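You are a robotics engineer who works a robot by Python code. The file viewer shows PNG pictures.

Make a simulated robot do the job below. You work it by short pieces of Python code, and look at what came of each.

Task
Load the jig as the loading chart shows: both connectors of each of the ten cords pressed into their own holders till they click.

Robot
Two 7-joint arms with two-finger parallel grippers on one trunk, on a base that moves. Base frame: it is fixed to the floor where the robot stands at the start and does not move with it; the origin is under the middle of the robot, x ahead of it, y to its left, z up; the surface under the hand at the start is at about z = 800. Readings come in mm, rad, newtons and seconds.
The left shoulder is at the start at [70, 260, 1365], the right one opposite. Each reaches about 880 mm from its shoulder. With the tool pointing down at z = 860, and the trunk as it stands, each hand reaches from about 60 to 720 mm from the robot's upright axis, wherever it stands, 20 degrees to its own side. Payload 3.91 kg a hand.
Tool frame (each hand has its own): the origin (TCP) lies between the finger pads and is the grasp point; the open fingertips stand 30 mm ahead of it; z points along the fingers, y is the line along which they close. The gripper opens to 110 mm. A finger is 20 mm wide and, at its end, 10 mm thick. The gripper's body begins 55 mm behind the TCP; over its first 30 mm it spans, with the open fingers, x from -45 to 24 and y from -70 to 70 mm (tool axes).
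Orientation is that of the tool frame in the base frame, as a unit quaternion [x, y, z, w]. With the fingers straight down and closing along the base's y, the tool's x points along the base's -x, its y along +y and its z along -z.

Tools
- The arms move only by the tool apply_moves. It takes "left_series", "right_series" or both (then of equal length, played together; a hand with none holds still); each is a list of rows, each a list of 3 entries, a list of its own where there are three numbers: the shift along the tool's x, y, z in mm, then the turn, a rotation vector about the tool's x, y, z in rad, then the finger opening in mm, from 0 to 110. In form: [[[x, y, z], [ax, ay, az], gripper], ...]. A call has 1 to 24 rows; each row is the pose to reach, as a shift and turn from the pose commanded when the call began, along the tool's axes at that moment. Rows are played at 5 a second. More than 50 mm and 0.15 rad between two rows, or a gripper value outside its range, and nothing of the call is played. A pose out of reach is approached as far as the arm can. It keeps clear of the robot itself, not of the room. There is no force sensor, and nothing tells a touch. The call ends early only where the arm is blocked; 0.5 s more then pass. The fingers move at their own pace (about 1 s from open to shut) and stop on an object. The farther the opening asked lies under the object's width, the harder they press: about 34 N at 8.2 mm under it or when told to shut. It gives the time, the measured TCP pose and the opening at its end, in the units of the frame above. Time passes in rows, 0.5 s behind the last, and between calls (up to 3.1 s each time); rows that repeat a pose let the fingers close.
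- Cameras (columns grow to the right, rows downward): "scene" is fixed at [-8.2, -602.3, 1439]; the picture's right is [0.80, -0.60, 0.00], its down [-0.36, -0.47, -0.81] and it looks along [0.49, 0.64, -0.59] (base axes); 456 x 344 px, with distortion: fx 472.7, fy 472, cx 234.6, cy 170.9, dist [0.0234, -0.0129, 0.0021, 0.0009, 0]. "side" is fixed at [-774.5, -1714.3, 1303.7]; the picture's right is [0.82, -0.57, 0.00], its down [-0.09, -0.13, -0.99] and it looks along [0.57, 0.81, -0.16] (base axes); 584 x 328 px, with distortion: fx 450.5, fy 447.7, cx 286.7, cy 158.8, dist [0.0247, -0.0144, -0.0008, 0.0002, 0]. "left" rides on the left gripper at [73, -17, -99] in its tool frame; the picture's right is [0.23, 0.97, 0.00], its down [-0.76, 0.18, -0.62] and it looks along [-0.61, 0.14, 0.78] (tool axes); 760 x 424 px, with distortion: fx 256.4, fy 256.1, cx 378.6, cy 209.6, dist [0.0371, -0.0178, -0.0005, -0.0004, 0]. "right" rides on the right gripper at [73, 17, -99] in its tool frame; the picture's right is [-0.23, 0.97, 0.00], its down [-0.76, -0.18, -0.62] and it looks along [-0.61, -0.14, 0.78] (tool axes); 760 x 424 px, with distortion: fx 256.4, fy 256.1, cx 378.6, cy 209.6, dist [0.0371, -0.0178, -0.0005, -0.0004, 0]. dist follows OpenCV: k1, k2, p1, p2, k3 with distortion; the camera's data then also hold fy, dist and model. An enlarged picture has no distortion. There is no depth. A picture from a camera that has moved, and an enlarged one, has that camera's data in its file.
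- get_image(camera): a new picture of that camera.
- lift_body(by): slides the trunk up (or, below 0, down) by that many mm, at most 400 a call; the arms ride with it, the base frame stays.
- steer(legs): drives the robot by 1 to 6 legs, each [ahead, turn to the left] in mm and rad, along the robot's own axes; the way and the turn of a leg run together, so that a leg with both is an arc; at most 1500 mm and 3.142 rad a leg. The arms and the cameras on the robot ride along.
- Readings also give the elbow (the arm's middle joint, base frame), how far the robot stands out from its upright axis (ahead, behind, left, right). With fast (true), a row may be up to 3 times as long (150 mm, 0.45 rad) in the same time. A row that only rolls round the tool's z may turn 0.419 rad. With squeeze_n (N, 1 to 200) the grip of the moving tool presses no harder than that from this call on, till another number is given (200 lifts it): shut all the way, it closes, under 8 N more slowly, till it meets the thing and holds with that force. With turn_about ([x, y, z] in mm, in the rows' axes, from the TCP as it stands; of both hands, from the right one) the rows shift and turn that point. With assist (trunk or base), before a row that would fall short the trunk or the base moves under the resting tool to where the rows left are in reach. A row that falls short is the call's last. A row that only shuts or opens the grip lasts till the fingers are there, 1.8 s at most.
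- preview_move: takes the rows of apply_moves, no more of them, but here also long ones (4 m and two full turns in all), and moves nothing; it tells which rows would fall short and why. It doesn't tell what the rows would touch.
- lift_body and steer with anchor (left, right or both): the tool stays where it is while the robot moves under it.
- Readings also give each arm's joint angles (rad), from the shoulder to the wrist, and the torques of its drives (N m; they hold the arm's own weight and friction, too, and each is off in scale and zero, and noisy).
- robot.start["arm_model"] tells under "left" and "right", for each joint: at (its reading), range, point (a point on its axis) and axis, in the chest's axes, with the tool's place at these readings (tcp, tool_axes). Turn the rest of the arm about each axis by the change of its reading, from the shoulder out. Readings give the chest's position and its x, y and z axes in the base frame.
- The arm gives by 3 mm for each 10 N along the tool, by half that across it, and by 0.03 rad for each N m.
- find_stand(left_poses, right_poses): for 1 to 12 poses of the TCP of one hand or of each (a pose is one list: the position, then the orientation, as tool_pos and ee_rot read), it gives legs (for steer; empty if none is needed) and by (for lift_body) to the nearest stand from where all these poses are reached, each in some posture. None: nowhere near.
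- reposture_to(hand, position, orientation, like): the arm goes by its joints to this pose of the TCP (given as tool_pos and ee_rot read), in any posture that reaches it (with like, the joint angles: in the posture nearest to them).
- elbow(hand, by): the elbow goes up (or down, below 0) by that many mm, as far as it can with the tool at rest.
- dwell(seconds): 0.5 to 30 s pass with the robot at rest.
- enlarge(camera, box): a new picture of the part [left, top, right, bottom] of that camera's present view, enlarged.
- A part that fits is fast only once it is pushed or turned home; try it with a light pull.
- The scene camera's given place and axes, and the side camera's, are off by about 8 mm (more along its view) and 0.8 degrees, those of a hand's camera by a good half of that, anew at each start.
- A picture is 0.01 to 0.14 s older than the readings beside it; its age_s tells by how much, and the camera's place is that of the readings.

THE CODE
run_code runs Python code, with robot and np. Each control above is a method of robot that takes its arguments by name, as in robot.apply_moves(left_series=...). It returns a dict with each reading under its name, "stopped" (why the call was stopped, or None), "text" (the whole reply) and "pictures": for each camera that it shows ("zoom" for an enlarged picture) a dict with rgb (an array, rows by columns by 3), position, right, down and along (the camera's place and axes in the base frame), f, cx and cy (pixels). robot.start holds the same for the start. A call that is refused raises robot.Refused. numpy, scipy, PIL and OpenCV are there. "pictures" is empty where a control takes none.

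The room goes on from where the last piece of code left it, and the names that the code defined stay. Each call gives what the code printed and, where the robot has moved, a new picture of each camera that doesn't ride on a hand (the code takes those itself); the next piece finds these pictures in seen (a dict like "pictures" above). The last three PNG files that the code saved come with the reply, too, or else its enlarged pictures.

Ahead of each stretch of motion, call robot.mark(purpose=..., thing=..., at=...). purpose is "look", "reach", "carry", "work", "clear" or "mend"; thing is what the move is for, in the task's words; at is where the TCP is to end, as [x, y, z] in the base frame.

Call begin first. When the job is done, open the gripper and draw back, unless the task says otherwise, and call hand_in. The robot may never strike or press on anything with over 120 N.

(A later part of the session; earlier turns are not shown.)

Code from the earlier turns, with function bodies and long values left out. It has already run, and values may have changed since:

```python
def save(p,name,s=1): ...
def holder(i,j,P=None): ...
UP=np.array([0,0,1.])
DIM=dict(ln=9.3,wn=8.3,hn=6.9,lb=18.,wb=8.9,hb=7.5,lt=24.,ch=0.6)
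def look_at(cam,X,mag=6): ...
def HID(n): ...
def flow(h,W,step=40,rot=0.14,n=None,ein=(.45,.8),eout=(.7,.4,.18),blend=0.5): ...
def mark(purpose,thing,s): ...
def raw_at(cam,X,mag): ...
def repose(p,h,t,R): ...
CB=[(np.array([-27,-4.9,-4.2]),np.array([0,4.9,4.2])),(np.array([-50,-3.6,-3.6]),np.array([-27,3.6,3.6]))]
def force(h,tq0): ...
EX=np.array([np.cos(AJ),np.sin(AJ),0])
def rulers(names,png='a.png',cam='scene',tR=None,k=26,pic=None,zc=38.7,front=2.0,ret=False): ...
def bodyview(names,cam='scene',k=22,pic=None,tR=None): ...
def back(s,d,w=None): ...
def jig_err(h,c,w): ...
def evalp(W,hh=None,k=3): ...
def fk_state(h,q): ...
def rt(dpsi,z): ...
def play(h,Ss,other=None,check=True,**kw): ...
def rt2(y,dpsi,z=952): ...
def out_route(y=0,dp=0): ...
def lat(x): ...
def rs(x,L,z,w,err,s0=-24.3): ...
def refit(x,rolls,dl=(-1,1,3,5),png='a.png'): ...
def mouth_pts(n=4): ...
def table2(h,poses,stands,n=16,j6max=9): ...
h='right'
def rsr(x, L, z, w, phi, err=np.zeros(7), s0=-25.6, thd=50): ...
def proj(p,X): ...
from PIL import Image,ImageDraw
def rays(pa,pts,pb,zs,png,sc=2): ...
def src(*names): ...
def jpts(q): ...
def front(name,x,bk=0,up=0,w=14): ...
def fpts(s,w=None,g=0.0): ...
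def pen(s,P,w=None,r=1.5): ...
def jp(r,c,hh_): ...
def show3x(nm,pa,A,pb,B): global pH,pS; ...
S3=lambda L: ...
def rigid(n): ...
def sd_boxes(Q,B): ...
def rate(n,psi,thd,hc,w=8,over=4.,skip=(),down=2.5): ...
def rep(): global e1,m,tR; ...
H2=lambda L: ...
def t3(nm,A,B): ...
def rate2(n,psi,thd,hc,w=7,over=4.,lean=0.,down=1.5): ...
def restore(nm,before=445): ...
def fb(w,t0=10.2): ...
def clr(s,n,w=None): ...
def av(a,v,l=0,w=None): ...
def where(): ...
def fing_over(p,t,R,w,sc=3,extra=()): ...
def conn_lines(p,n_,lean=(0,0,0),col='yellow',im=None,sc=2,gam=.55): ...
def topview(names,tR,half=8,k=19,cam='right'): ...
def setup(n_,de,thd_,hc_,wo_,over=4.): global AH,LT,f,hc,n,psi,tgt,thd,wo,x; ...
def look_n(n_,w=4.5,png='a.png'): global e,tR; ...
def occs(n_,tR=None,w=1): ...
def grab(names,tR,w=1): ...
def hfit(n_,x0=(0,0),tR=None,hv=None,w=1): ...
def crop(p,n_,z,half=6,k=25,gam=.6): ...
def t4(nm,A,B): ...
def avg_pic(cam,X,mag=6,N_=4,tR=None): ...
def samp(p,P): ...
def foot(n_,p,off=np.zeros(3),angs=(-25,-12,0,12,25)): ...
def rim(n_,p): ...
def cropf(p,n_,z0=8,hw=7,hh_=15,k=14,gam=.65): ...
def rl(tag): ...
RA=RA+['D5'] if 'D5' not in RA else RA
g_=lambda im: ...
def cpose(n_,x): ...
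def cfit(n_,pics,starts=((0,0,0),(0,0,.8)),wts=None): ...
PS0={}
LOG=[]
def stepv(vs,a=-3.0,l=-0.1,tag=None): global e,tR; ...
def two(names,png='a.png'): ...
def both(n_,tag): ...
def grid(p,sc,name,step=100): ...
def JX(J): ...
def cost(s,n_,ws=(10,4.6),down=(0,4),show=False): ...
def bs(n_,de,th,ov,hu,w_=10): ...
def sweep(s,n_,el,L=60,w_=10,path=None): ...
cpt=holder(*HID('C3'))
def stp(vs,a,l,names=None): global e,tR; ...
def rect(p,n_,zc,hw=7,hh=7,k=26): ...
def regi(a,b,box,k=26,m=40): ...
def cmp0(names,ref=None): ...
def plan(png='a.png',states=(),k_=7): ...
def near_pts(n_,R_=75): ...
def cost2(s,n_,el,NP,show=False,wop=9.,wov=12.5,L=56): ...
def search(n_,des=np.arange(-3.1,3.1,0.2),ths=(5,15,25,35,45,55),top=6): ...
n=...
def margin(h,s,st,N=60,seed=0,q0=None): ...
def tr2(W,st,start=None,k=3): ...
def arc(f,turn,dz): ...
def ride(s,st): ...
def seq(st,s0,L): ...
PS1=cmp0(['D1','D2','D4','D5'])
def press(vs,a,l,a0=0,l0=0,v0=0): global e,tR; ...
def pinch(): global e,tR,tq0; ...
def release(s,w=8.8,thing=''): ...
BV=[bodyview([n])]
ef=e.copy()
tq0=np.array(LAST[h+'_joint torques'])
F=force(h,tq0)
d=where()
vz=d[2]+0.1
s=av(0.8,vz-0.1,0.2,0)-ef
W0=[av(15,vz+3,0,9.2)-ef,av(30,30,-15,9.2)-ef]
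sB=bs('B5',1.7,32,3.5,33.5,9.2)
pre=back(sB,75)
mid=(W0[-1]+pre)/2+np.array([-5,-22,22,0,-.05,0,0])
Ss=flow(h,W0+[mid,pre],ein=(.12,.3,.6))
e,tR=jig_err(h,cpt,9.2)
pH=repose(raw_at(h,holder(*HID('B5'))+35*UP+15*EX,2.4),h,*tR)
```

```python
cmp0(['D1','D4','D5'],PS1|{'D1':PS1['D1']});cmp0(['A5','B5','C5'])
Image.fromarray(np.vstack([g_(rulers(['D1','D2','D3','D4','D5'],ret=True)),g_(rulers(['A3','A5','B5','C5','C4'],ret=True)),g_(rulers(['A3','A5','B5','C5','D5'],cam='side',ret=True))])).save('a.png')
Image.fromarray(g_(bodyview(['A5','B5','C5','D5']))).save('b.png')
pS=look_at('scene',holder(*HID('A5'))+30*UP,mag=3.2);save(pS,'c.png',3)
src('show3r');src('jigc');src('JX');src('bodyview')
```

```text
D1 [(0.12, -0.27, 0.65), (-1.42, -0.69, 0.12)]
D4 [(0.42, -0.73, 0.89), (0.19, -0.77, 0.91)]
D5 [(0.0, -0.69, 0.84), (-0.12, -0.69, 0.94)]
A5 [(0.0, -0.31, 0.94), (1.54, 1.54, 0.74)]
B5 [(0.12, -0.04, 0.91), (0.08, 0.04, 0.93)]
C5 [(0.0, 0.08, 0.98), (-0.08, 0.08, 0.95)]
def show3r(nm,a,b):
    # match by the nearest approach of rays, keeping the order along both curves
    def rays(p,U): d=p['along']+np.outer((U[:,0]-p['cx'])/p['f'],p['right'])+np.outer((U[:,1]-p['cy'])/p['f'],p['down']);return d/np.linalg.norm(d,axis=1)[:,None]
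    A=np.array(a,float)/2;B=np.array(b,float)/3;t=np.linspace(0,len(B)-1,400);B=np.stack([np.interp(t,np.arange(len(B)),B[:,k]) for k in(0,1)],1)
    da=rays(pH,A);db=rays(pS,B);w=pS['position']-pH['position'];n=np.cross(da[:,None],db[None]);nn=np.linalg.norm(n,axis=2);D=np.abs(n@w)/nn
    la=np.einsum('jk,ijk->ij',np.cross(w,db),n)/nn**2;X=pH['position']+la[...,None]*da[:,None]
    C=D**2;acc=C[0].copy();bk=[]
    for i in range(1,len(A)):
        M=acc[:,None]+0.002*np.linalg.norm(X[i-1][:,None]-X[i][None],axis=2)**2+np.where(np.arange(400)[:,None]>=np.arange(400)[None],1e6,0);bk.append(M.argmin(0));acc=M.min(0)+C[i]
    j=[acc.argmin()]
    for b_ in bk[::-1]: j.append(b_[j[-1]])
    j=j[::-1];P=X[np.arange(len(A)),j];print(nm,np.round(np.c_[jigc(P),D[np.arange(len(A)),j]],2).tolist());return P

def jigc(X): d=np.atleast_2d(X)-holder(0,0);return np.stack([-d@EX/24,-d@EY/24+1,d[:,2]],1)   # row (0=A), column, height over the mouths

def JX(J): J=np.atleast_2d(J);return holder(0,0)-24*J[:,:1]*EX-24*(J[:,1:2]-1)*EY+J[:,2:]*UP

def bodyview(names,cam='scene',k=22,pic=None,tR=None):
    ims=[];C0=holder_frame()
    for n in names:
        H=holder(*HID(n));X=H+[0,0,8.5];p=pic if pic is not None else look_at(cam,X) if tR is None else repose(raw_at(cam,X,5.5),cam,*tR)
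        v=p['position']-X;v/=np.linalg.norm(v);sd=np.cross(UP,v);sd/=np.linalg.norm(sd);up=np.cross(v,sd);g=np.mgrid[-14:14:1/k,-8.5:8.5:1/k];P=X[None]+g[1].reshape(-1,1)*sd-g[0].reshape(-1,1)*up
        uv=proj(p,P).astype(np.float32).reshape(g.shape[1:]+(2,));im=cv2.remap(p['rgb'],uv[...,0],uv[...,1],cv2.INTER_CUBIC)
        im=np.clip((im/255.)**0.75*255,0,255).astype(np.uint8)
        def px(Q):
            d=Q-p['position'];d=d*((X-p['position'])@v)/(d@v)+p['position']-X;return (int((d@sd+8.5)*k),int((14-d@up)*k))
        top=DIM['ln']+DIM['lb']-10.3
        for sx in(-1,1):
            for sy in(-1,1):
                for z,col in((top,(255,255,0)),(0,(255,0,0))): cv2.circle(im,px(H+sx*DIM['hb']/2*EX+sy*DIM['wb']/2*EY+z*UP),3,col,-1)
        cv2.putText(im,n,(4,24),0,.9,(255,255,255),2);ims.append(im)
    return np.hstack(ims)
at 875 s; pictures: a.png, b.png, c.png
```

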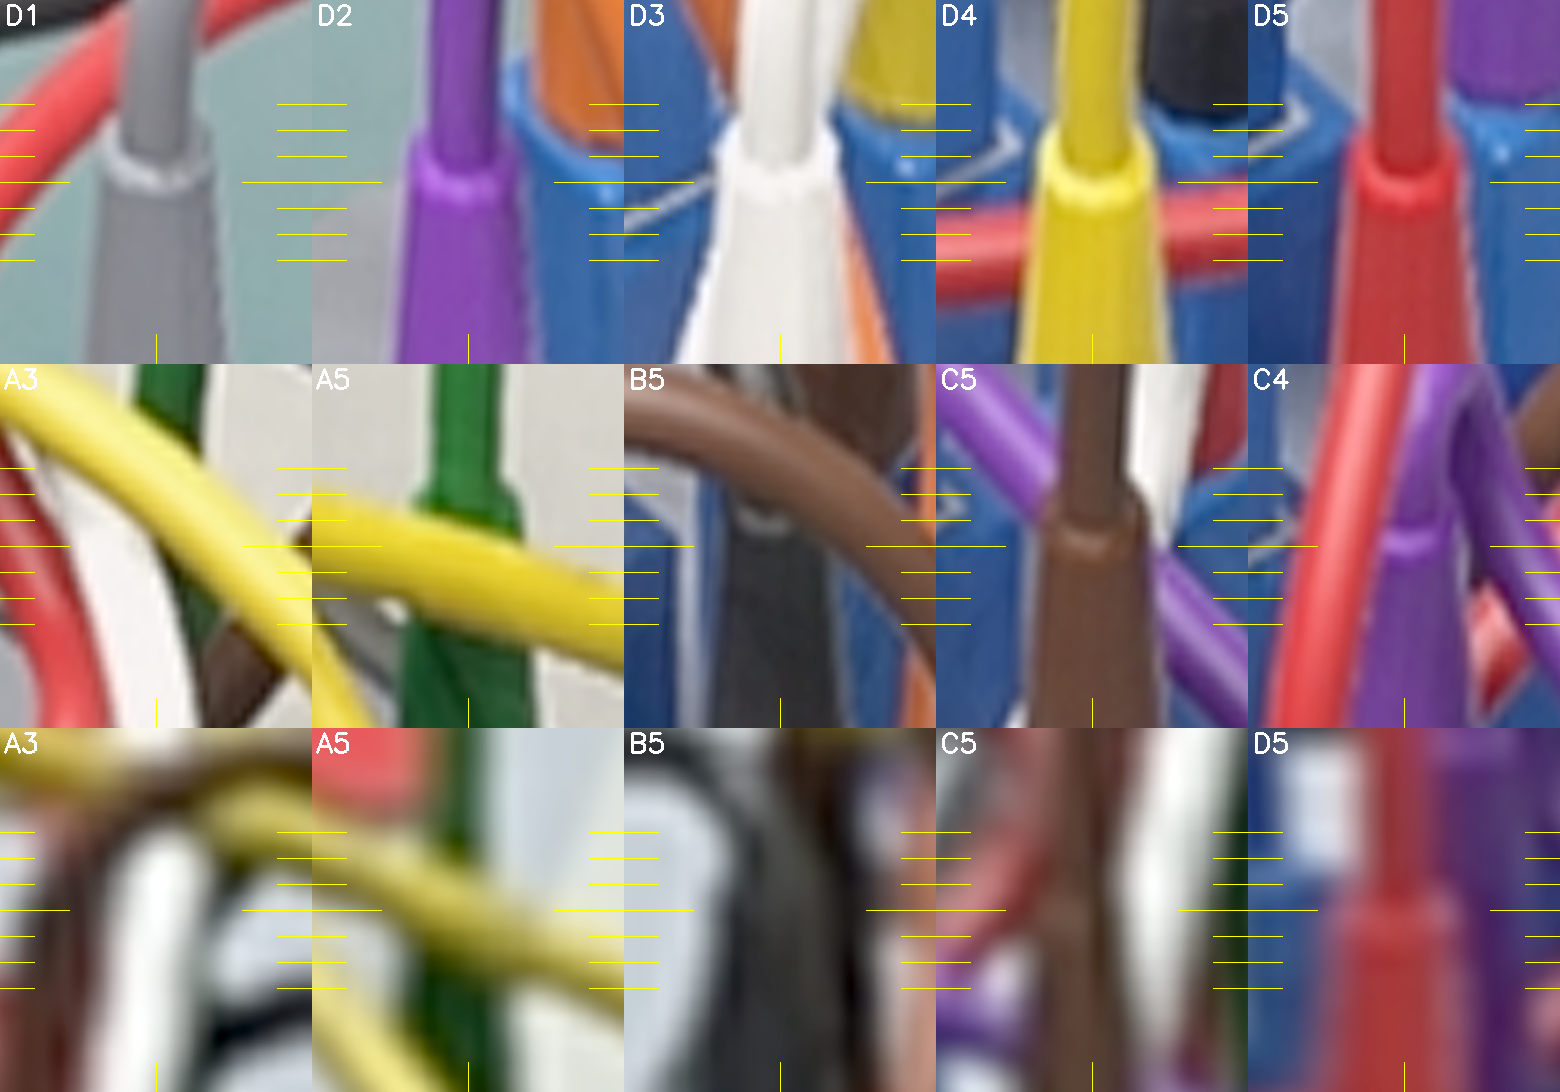

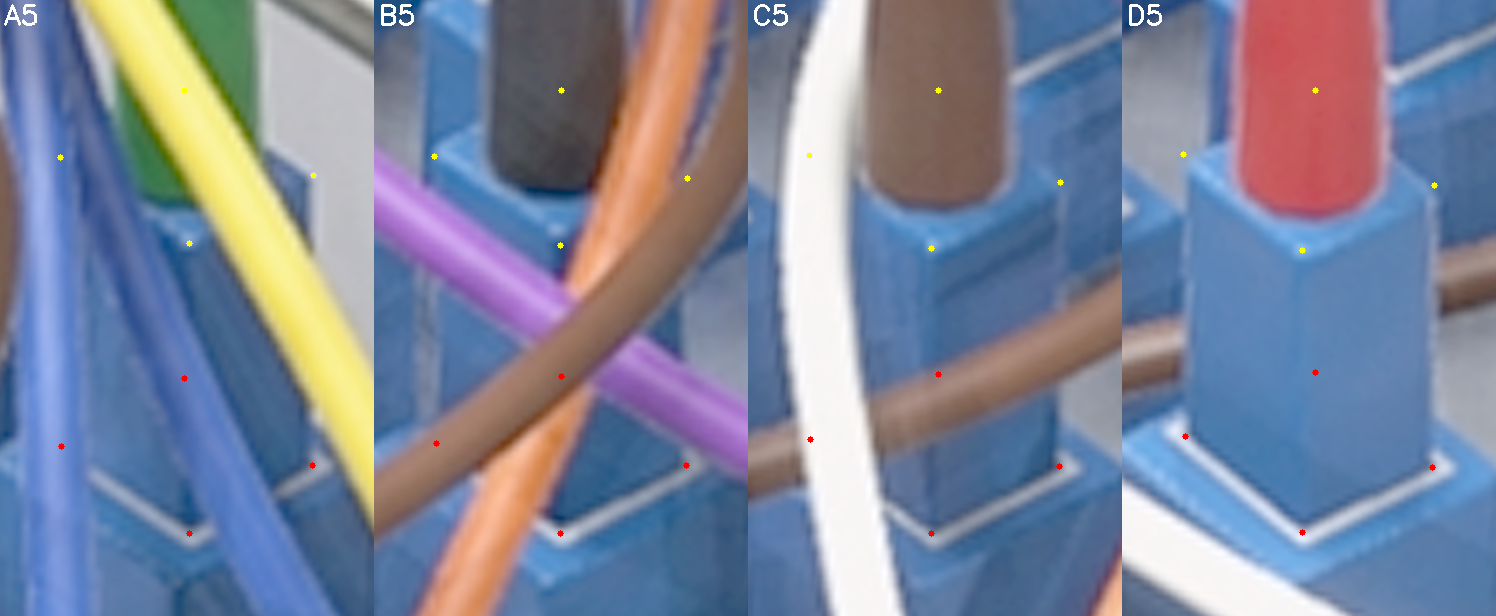

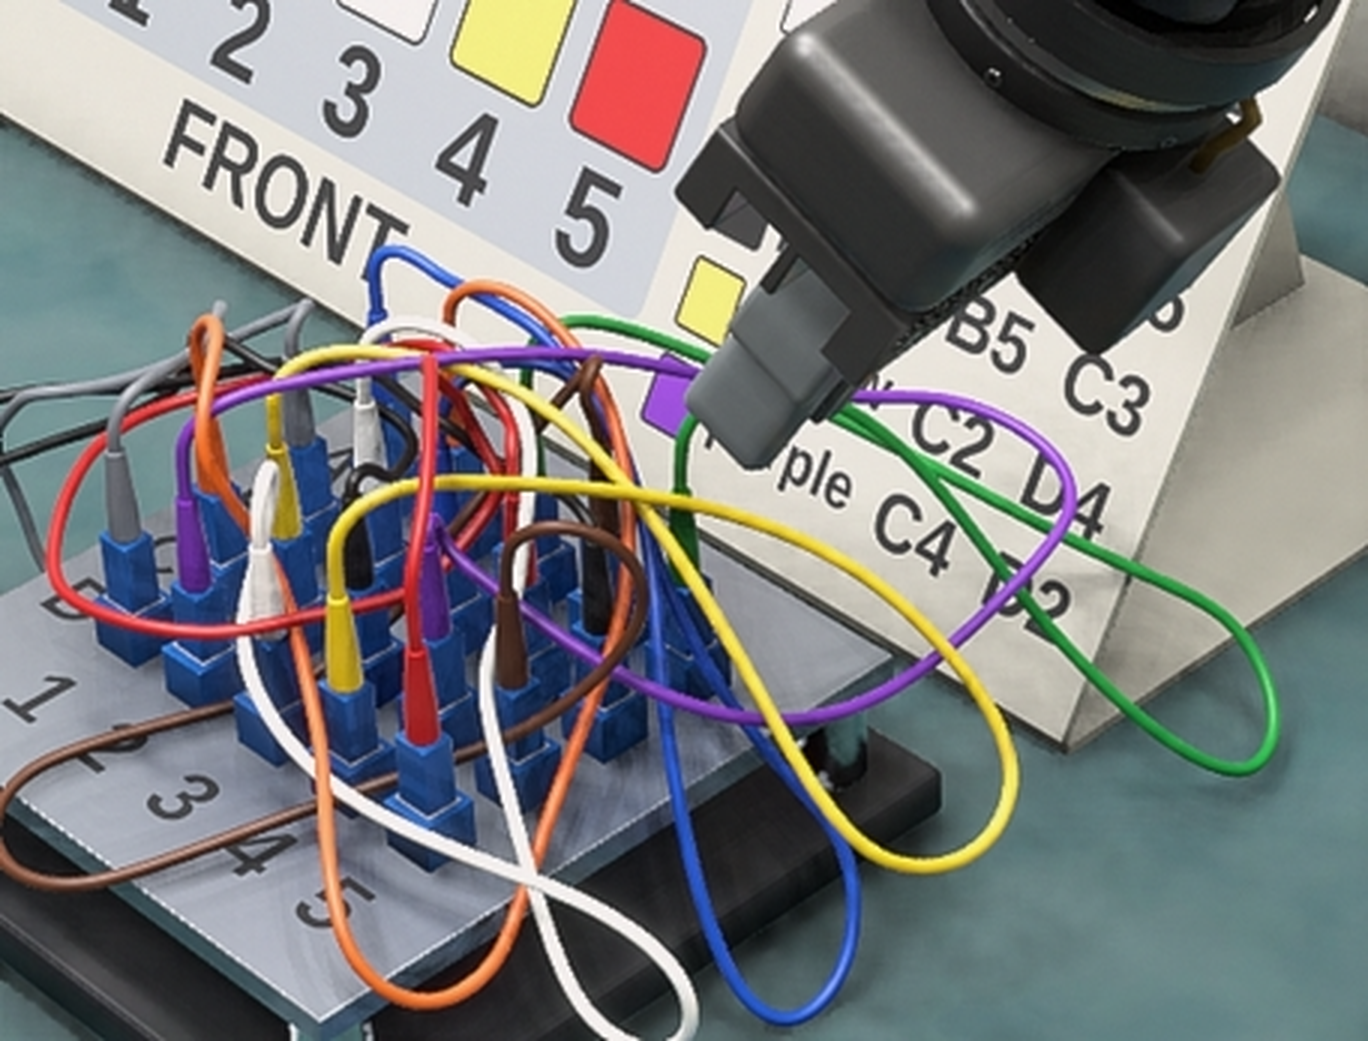

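```python
for n_ in ['jig_fit','filled_occ','holder','holder_frame','raw_at','repose','fix','proj','rect','regi','zoom','occluded','jig_edges']:
    try: src(n_)
    except Exception as ex: print(n_,'??',ex)
print(DIM)
import types
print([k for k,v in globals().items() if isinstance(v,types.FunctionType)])
```

```text
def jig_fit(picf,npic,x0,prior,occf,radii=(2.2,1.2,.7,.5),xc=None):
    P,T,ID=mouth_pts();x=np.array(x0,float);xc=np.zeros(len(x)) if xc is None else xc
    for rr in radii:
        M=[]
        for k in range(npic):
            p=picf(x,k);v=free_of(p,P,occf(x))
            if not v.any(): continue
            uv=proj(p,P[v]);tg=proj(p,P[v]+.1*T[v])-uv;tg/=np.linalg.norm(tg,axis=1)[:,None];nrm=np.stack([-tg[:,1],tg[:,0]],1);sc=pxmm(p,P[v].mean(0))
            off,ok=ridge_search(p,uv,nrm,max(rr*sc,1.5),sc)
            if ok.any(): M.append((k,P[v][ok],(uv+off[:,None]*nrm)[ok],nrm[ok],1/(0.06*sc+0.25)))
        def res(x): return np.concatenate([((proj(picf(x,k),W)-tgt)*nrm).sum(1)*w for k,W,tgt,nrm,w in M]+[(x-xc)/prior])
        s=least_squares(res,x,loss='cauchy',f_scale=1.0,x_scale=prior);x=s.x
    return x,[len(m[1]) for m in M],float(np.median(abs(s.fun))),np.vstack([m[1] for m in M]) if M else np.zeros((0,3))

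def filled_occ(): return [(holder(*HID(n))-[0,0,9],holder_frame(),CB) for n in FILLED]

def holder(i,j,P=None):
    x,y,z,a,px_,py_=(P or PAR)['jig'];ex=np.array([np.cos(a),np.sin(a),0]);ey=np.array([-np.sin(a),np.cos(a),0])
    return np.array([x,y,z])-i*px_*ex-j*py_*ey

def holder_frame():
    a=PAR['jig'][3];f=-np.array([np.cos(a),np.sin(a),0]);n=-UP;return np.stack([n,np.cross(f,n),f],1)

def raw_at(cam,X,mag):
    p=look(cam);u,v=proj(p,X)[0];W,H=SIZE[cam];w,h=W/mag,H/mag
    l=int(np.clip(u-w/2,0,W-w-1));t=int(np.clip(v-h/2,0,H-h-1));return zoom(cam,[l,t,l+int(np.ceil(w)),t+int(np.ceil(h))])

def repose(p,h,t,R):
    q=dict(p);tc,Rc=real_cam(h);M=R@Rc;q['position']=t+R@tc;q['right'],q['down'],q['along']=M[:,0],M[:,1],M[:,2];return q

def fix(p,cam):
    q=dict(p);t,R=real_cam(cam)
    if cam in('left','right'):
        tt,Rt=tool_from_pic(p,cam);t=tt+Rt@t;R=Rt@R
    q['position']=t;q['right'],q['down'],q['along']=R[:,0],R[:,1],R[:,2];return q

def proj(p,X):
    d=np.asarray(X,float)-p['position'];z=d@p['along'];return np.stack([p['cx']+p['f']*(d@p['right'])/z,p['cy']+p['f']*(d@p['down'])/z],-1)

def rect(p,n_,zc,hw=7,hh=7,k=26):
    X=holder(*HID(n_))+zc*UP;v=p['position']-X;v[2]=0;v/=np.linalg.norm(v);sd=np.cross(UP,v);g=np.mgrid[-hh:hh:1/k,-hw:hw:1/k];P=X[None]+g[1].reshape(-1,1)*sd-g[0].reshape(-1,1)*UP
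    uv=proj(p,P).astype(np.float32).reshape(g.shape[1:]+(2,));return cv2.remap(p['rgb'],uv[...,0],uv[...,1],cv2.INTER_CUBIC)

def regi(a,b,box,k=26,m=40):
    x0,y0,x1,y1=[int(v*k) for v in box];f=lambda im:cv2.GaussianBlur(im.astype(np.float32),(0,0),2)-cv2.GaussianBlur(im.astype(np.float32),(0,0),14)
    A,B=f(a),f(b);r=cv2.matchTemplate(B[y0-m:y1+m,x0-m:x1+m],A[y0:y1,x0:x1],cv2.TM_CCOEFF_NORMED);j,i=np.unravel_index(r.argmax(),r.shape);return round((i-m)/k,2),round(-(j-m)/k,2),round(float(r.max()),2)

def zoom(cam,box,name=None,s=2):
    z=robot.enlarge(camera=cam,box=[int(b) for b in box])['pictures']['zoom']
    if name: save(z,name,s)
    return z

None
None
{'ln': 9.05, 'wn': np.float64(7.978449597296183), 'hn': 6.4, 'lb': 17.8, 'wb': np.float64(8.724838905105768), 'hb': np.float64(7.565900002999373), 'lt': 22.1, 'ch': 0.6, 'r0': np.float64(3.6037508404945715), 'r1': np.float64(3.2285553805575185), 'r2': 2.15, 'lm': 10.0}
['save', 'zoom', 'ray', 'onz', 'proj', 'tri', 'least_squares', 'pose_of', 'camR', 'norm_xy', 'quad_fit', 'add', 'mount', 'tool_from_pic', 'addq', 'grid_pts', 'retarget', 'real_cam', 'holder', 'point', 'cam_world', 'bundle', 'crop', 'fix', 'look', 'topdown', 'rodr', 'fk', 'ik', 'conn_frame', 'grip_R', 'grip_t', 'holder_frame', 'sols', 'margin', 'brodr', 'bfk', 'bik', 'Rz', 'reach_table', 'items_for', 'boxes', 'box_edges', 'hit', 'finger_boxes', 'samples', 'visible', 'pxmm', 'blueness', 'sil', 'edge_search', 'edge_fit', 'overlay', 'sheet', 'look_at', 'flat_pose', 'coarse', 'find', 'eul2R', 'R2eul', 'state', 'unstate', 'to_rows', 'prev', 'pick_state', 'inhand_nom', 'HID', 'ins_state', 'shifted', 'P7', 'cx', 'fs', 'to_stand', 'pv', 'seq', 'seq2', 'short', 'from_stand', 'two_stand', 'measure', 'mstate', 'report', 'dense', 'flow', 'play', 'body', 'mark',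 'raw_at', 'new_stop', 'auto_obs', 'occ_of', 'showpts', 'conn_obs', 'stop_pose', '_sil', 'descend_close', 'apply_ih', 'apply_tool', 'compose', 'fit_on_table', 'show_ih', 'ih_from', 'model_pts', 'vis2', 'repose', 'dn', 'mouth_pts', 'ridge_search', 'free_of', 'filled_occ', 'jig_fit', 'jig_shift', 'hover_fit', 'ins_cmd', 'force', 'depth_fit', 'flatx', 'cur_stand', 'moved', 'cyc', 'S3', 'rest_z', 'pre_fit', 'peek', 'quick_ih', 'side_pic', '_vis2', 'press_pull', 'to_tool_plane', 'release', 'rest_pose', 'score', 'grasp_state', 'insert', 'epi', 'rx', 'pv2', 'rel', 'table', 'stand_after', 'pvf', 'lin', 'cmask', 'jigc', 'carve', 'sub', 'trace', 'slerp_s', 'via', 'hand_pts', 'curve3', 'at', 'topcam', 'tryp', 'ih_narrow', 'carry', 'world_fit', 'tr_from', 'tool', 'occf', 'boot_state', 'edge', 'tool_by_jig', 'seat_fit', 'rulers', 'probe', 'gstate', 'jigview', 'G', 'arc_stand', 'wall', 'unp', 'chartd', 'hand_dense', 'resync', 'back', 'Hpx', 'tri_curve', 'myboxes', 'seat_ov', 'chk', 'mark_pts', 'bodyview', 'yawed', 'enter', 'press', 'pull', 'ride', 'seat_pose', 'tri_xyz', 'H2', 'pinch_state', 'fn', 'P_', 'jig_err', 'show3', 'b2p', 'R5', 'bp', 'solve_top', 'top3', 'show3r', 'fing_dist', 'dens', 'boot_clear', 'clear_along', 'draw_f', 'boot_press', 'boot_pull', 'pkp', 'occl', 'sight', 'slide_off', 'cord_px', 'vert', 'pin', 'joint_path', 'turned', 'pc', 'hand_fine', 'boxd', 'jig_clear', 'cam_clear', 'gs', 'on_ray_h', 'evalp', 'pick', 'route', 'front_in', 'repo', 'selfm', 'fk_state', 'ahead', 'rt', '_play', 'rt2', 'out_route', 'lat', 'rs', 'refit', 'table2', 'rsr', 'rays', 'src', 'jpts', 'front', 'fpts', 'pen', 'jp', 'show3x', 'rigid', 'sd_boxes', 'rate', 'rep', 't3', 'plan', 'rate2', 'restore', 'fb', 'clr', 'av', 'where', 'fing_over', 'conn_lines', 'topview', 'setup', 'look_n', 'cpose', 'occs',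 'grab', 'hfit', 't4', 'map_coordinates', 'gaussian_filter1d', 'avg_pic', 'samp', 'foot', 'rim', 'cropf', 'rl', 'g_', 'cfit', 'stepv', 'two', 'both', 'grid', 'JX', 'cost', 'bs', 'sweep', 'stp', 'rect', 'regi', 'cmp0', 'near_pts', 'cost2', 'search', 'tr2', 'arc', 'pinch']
at 875 s; pictures: none, as the robot has not moved
```

```python
for n_ in ['cfit','hfit','rim','foot','avg_pic','samp','conn_lines','cpose','occs','grab','mouth_pts','ridge_search','free_of']:
    try: src(n_)
    except Exception as ex: print(n_,'??',ex)
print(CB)
```

```text
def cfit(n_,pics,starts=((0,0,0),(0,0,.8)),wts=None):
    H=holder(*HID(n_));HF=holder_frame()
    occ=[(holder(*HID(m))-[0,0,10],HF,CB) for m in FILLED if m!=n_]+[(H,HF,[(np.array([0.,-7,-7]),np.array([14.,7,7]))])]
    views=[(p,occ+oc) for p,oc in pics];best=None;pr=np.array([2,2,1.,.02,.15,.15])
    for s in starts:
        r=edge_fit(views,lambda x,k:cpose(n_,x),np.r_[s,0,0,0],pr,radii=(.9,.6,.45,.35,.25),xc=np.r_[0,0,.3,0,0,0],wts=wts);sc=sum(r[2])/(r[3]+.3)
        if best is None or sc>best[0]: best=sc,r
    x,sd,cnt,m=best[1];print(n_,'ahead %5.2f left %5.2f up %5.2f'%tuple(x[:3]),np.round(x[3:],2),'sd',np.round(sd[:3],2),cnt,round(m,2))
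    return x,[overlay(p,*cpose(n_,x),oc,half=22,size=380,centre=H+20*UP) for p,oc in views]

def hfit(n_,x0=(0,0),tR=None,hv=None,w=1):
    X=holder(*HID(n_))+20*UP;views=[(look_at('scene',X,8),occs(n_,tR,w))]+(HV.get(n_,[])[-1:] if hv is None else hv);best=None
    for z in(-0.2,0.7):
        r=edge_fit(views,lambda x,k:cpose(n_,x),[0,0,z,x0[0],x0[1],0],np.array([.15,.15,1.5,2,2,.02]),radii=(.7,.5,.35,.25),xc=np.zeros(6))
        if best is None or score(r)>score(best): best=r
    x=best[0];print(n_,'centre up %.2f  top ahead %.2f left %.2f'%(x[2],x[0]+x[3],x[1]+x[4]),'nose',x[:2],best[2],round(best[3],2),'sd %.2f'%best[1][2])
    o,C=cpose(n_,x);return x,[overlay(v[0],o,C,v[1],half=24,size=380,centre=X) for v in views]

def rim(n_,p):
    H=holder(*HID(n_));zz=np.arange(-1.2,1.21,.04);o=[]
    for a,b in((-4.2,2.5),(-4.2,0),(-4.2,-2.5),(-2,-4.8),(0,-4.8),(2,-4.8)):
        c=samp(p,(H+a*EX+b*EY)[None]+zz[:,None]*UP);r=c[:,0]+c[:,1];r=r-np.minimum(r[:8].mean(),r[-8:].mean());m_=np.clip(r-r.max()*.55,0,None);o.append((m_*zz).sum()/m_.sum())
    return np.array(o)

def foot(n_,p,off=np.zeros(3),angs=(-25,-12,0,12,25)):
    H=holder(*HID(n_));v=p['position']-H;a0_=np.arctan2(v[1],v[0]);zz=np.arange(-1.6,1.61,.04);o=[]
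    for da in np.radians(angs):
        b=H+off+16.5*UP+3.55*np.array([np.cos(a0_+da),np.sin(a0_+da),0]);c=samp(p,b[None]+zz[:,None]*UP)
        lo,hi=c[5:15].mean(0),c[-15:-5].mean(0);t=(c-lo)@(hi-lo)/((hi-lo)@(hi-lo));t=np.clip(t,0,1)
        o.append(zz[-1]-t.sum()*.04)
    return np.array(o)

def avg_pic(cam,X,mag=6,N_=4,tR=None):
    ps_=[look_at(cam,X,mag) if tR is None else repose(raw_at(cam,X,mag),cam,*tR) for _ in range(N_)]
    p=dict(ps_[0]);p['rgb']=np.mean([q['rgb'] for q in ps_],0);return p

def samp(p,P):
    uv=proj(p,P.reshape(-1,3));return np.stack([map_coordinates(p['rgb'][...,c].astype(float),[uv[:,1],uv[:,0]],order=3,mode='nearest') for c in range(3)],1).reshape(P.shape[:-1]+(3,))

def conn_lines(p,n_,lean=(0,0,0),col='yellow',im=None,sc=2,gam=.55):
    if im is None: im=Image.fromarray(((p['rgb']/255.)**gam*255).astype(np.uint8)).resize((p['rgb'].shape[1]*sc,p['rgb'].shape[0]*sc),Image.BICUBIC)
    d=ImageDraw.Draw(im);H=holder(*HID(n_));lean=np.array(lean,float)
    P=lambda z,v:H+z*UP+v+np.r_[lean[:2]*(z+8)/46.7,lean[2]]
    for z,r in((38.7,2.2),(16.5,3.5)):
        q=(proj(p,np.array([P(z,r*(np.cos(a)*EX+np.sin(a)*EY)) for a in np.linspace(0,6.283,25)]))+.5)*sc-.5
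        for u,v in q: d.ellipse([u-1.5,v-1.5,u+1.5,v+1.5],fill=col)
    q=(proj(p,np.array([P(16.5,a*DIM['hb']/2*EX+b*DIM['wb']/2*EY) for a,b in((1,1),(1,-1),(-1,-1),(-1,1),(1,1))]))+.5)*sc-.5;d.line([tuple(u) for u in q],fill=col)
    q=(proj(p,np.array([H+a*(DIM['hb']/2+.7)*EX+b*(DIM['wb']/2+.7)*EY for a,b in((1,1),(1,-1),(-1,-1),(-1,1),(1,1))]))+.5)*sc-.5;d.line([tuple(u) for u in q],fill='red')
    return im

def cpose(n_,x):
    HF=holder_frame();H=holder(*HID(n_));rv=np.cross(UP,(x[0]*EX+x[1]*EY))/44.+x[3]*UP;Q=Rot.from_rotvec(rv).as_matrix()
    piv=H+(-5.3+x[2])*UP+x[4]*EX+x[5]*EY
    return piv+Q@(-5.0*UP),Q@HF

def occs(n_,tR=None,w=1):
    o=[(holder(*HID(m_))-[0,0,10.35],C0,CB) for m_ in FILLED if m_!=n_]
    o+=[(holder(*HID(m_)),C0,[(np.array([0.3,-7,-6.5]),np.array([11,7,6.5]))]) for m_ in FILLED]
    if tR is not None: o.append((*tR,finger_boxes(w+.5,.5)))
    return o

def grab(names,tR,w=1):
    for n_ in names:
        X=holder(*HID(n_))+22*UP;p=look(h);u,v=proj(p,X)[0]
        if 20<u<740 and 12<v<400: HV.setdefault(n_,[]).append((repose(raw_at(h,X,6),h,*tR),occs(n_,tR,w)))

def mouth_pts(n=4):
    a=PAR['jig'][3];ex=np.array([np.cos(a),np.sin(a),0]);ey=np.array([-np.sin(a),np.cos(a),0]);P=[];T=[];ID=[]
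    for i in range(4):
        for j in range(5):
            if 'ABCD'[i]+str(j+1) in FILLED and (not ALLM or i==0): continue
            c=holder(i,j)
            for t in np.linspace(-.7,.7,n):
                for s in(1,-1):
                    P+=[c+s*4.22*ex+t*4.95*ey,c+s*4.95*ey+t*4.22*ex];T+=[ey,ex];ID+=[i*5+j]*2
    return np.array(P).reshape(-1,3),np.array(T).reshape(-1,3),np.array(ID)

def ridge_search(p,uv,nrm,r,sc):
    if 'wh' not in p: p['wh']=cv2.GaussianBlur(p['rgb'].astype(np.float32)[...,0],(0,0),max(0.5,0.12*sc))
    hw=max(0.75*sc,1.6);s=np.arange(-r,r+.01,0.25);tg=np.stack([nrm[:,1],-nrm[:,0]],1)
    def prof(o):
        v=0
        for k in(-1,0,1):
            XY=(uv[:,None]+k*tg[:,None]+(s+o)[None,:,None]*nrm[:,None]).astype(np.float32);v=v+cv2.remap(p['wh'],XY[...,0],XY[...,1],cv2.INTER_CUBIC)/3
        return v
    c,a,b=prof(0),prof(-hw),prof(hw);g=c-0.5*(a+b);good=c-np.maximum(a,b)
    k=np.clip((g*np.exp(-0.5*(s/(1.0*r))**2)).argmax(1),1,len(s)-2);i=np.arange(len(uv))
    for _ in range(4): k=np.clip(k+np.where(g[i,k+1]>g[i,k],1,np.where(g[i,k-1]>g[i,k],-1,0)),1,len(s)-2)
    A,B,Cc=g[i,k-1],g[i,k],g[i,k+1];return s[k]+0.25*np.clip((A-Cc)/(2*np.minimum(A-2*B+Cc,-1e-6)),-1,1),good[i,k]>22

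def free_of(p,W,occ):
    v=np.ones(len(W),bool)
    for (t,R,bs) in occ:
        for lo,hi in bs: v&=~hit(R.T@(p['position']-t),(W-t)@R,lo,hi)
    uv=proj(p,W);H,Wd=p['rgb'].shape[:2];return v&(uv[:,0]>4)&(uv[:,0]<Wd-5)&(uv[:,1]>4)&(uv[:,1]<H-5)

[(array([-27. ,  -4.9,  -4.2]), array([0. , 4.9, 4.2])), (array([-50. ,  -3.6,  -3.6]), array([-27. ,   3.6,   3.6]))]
at 875 s; pictures: none, as the robot has not moved
```

```python
NM=['D1','D2','D4','D5']
now={n_:avg_pic('scene',holder(*HID(n_))+20*UP,6,4) for n_ in NM+['C5','D3','A5','B5']}
for p in now.values(): p['rgb']=np.clip(p['rgb'],0,255).astype(np.uint8)
Image.fromarray(np.vstack([np.hstack([bodyview([n_],pic=PS0[n_]) for n_ in NM]),np.hstack([bodyview([n_],pic=now[n_]) for n_ in NM])])).save('a.png')
for n_ in now:
    print(n_,'foot now',np.round(foot(n_,now[n_]),2),'before',np.round(foot(n_,PS0[n_]),2),'rim',np.round(rim(n_,now[n_]),2))
```

```text
D1 foot now [0.57 0.19 0.42 0.57 0.58] before [0.68 0.49 0.74 0.78 0.81] rim [ 0.04  0.02 -0.19  0.02 -0.07 -0.09]
D2 foot now [ 0.17 -0.08  0.05  0.09  0.22] before [0.93 0.83 0.86 0.92 0.98] rim [ 0.12  0.12  0.14  0.03 -0.03 -0.08]
D4 foot now [0.19 0.21 0.14 0.15 0.16] before [0.51 0.66 0.62 0.61 0.57] rim [-0.05  0.15  0.17  0.09  0.02 -0.02]
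D5 foot now [-0.02 -0.01 -0.04 -0.12 -0.06] before [0.25 0.44 0.84 0.84 0.05] rim [ 0.03  0.04  0.06 -0.09 -0.11 -0.12]
C5 foot now [0.37 0.4  0.16 0.32 0.46] before [0.4  0.37 0.08 0.16 0.3 ] rim [-0.18  0.6   0.14  0.08  0.03 -0.02]
D3 foot now [0.1  0.39 0.41 0.29 0.39] before [0.35 0.68 0.54 0.66 0.5 ] rim [ 0.64  0.68 -0.56 -0.01 -0.04 -0.07]
A5 foot now [ 0.44  0.31  0.06  0.33 -0.41] before [ 0.04 -0.48 -0.14  0.72  0.69] rim [-0.65  0.12  0.07  0.55 -1.11 -0.02]
B5 foot now [0.89 0.93 0.8  0.83 0.47] before [0.93 0.9  0.88 0.54 0.55] rim [ 0.91 -0.75  0.51  0.09  0.02  0.  ]
at 875 s; pictures: a.png
```

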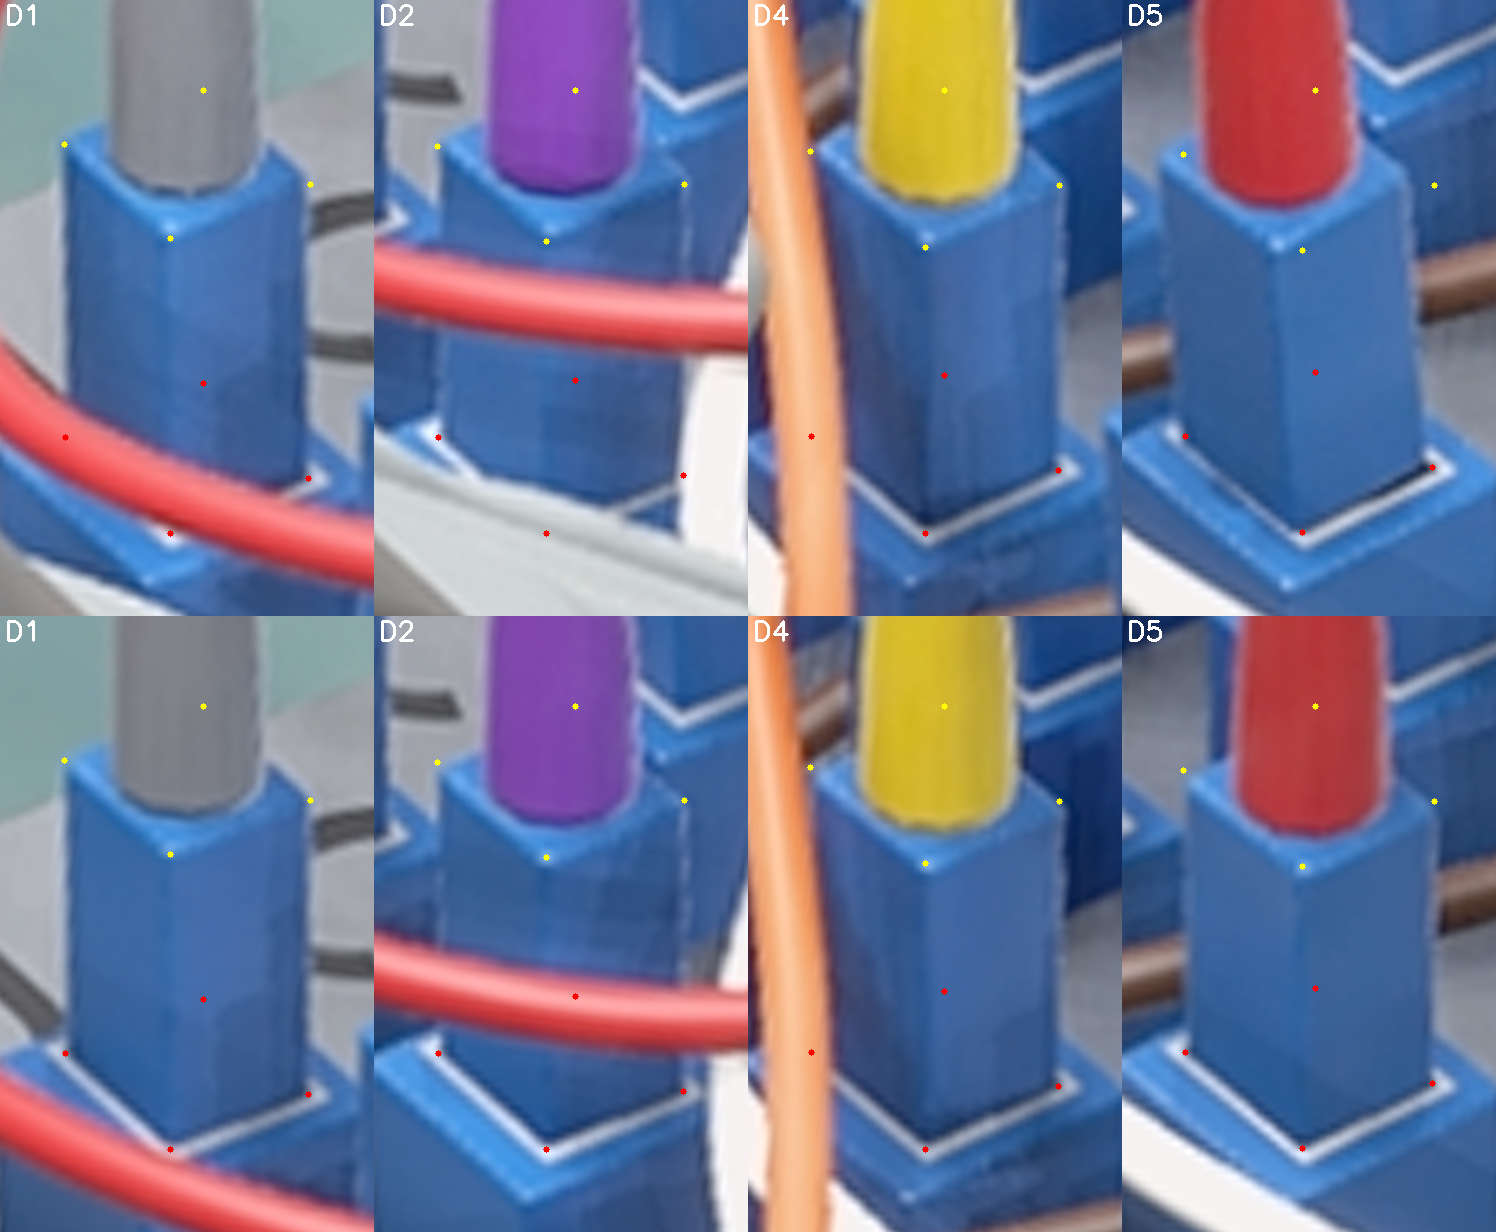

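```python
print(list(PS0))
def snap(names=None):
    out={}
    for n_ in names or RA:
        p=avg_pic('scene',holder(*HID(n_))+20*UP,6,3);p['rgb']=np.clip(p['rgb'],0,255).astype(np.uint8);out[n_]=p
    return out
SN={875:snap()}
def cmpS(a,b,names):
    for n_ in names: print(n_,[tuple(float(v) for v in regi(rect(a[n_],n_,zc),rect(b[n_],n_,zc),box,m=30)) for zc,box in((38.7,(4.9,5.0,9.1,9.0)),(16.5,(4.0,6.5,10.0,11.5)))])
cmpS(PS0,SN[875],[k for k in RA if k in PS0])
NM=['C4','C5','D3','C3']
Image.fromarray(np.vstack([np.hstack([bodyview([n_],pic=PS0[n_]) for n_ in NM]),np.hstack([bodyview([n_],pic=SN[875][n_]) for n_ in NM])])).save('a.png')
for n_ in ['boot_press','boot_pull','slide_off','press_pull','pull','enter','insert','stepv']: 
    try: src(n_)
    except Exception as ex: print(n_,'??',ex)
```

```text
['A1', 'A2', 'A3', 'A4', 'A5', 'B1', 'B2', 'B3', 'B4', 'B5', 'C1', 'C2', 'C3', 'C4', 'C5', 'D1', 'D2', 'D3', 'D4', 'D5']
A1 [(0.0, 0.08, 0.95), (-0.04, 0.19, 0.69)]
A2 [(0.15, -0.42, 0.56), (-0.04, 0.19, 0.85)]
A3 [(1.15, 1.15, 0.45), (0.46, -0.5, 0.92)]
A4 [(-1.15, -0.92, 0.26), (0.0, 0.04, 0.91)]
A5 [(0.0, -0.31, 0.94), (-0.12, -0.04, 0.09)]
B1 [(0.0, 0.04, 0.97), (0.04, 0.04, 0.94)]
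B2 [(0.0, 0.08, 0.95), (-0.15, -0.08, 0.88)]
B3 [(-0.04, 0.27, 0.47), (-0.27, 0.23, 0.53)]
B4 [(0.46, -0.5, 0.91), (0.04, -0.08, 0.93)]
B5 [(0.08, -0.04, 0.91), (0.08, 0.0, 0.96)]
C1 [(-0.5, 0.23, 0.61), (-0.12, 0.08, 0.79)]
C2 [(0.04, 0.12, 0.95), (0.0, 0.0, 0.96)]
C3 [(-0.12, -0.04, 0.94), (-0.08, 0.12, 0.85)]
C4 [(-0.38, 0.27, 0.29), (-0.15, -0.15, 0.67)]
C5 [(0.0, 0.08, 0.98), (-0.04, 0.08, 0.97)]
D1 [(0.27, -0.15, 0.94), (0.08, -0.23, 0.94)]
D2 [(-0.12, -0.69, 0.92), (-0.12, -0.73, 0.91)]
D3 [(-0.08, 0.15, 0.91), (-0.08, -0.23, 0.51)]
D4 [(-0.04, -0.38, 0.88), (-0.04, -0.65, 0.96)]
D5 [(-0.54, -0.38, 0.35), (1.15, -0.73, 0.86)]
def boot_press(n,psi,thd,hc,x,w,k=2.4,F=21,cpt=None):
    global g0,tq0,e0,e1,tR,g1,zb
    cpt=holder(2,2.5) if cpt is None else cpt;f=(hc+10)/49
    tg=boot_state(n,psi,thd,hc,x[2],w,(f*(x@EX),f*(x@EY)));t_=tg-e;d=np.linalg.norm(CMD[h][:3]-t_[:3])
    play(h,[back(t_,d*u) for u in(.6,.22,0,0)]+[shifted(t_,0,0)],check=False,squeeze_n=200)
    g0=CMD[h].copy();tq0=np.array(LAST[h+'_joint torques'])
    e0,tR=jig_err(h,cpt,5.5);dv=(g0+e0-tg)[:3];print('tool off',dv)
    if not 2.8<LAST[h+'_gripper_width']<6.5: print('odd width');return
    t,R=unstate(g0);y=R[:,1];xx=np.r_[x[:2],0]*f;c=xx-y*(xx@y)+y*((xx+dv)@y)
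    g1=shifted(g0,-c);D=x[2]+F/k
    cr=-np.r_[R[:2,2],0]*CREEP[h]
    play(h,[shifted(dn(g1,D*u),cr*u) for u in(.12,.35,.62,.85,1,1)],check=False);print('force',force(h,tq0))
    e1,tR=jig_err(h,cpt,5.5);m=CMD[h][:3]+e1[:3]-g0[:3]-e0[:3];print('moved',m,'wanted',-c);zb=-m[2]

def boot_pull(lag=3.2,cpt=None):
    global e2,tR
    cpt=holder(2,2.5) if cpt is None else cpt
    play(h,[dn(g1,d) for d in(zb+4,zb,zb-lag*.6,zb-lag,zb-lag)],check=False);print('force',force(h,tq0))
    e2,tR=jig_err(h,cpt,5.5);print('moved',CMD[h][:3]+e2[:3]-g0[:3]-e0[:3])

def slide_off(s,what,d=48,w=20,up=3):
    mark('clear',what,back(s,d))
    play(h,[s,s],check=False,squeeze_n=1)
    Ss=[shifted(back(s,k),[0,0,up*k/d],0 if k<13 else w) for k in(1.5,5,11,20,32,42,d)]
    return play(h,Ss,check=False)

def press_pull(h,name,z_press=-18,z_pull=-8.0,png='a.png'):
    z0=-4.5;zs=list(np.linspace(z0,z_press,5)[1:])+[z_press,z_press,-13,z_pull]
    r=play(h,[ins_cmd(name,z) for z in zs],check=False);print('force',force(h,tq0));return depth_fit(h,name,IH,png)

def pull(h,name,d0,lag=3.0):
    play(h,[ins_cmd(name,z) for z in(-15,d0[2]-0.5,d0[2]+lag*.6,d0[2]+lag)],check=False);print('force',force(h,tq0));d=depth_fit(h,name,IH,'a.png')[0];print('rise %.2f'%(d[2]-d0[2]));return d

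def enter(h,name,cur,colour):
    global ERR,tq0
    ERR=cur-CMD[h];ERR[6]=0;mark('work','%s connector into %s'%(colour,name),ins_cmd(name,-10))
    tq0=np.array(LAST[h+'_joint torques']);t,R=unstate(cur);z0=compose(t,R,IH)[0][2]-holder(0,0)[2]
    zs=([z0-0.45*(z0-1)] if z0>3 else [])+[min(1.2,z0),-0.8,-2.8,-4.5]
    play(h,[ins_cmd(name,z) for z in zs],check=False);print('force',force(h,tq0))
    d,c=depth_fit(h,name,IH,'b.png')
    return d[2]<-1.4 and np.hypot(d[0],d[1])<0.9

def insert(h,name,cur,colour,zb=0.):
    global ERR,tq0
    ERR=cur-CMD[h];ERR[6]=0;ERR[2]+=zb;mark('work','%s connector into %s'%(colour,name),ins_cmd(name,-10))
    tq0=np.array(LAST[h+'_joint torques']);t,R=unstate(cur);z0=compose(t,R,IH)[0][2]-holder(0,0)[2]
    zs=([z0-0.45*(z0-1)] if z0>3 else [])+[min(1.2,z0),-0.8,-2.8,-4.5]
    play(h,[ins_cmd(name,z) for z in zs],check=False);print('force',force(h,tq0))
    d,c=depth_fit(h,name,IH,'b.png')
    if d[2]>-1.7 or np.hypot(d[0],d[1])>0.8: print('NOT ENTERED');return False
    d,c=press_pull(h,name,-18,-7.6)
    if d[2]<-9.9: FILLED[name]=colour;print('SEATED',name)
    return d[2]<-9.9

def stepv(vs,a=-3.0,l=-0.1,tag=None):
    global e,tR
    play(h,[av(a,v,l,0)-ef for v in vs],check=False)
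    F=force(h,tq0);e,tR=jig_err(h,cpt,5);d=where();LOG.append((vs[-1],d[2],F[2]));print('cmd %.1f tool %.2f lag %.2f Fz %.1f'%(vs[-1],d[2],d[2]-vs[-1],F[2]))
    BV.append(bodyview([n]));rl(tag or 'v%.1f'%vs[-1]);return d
at 875 s; pictures: a.png
```

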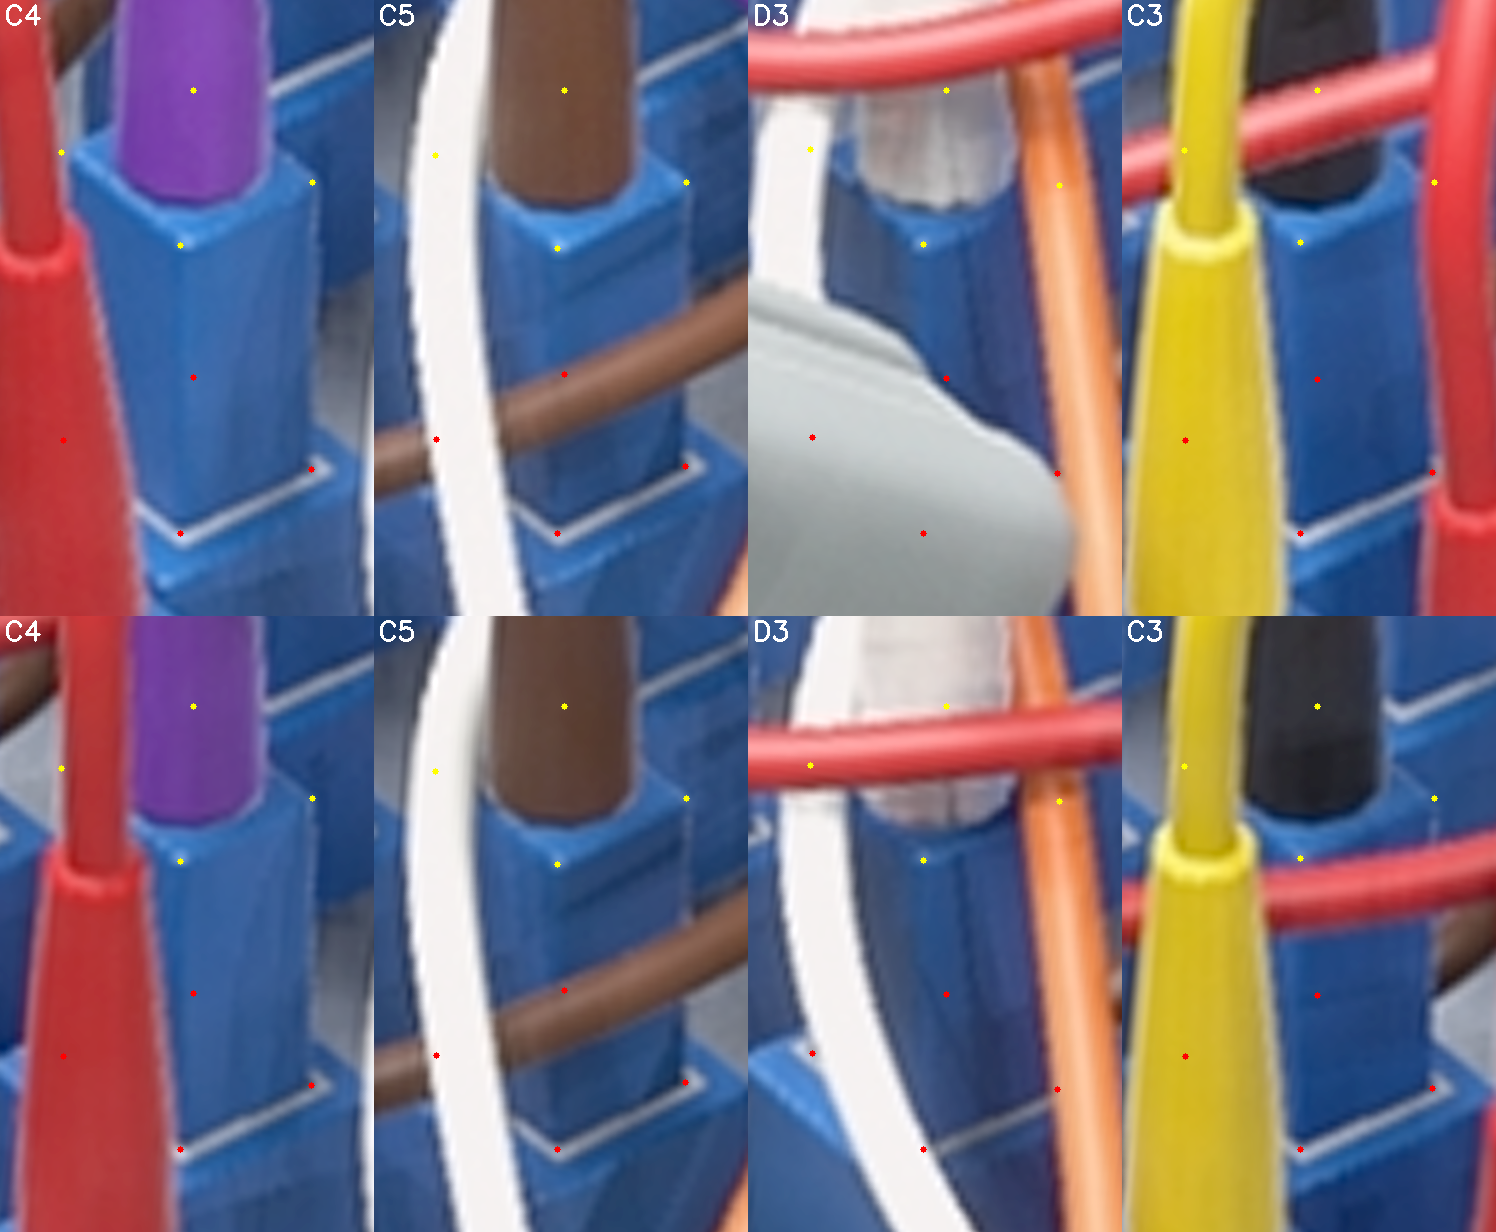

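```python
print(np.round(np.array(LOG),2).tolist())
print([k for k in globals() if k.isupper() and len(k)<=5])
```

```text
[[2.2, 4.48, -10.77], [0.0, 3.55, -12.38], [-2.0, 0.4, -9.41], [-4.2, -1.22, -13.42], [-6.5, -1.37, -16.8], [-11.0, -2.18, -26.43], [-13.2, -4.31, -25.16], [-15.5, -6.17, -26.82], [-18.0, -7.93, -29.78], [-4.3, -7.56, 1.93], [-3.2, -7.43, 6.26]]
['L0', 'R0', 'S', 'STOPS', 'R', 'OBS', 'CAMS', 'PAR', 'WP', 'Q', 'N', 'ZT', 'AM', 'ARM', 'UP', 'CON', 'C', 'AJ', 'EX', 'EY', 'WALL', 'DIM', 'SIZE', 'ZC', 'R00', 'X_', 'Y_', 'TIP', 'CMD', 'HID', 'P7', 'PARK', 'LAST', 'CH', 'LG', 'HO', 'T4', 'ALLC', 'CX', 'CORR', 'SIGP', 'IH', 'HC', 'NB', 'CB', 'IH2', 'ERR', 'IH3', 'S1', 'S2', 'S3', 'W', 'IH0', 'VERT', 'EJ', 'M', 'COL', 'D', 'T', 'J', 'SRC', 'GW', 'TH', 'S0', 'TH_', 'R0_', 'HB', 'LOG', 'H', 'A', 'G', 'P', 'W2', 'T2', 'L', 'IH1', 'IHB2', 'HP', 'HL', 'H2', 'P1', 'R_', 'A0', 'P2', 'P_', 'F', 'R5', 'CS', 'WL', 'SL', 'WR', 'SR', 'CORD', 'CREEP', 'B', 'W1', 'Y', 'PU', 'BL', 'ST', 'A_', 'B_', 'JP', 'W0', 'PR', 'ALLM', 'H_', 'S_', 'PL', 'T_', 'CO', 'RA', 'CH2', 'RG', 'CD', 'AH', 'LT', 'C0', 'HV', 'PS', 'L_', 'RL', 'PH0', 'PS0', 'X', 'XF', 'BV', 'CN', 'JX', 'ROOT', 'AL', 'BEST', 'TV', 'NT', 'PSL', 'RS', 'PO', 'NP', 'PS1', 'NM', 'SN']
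at 875 s; pictures: none, as the robot has not moved
```

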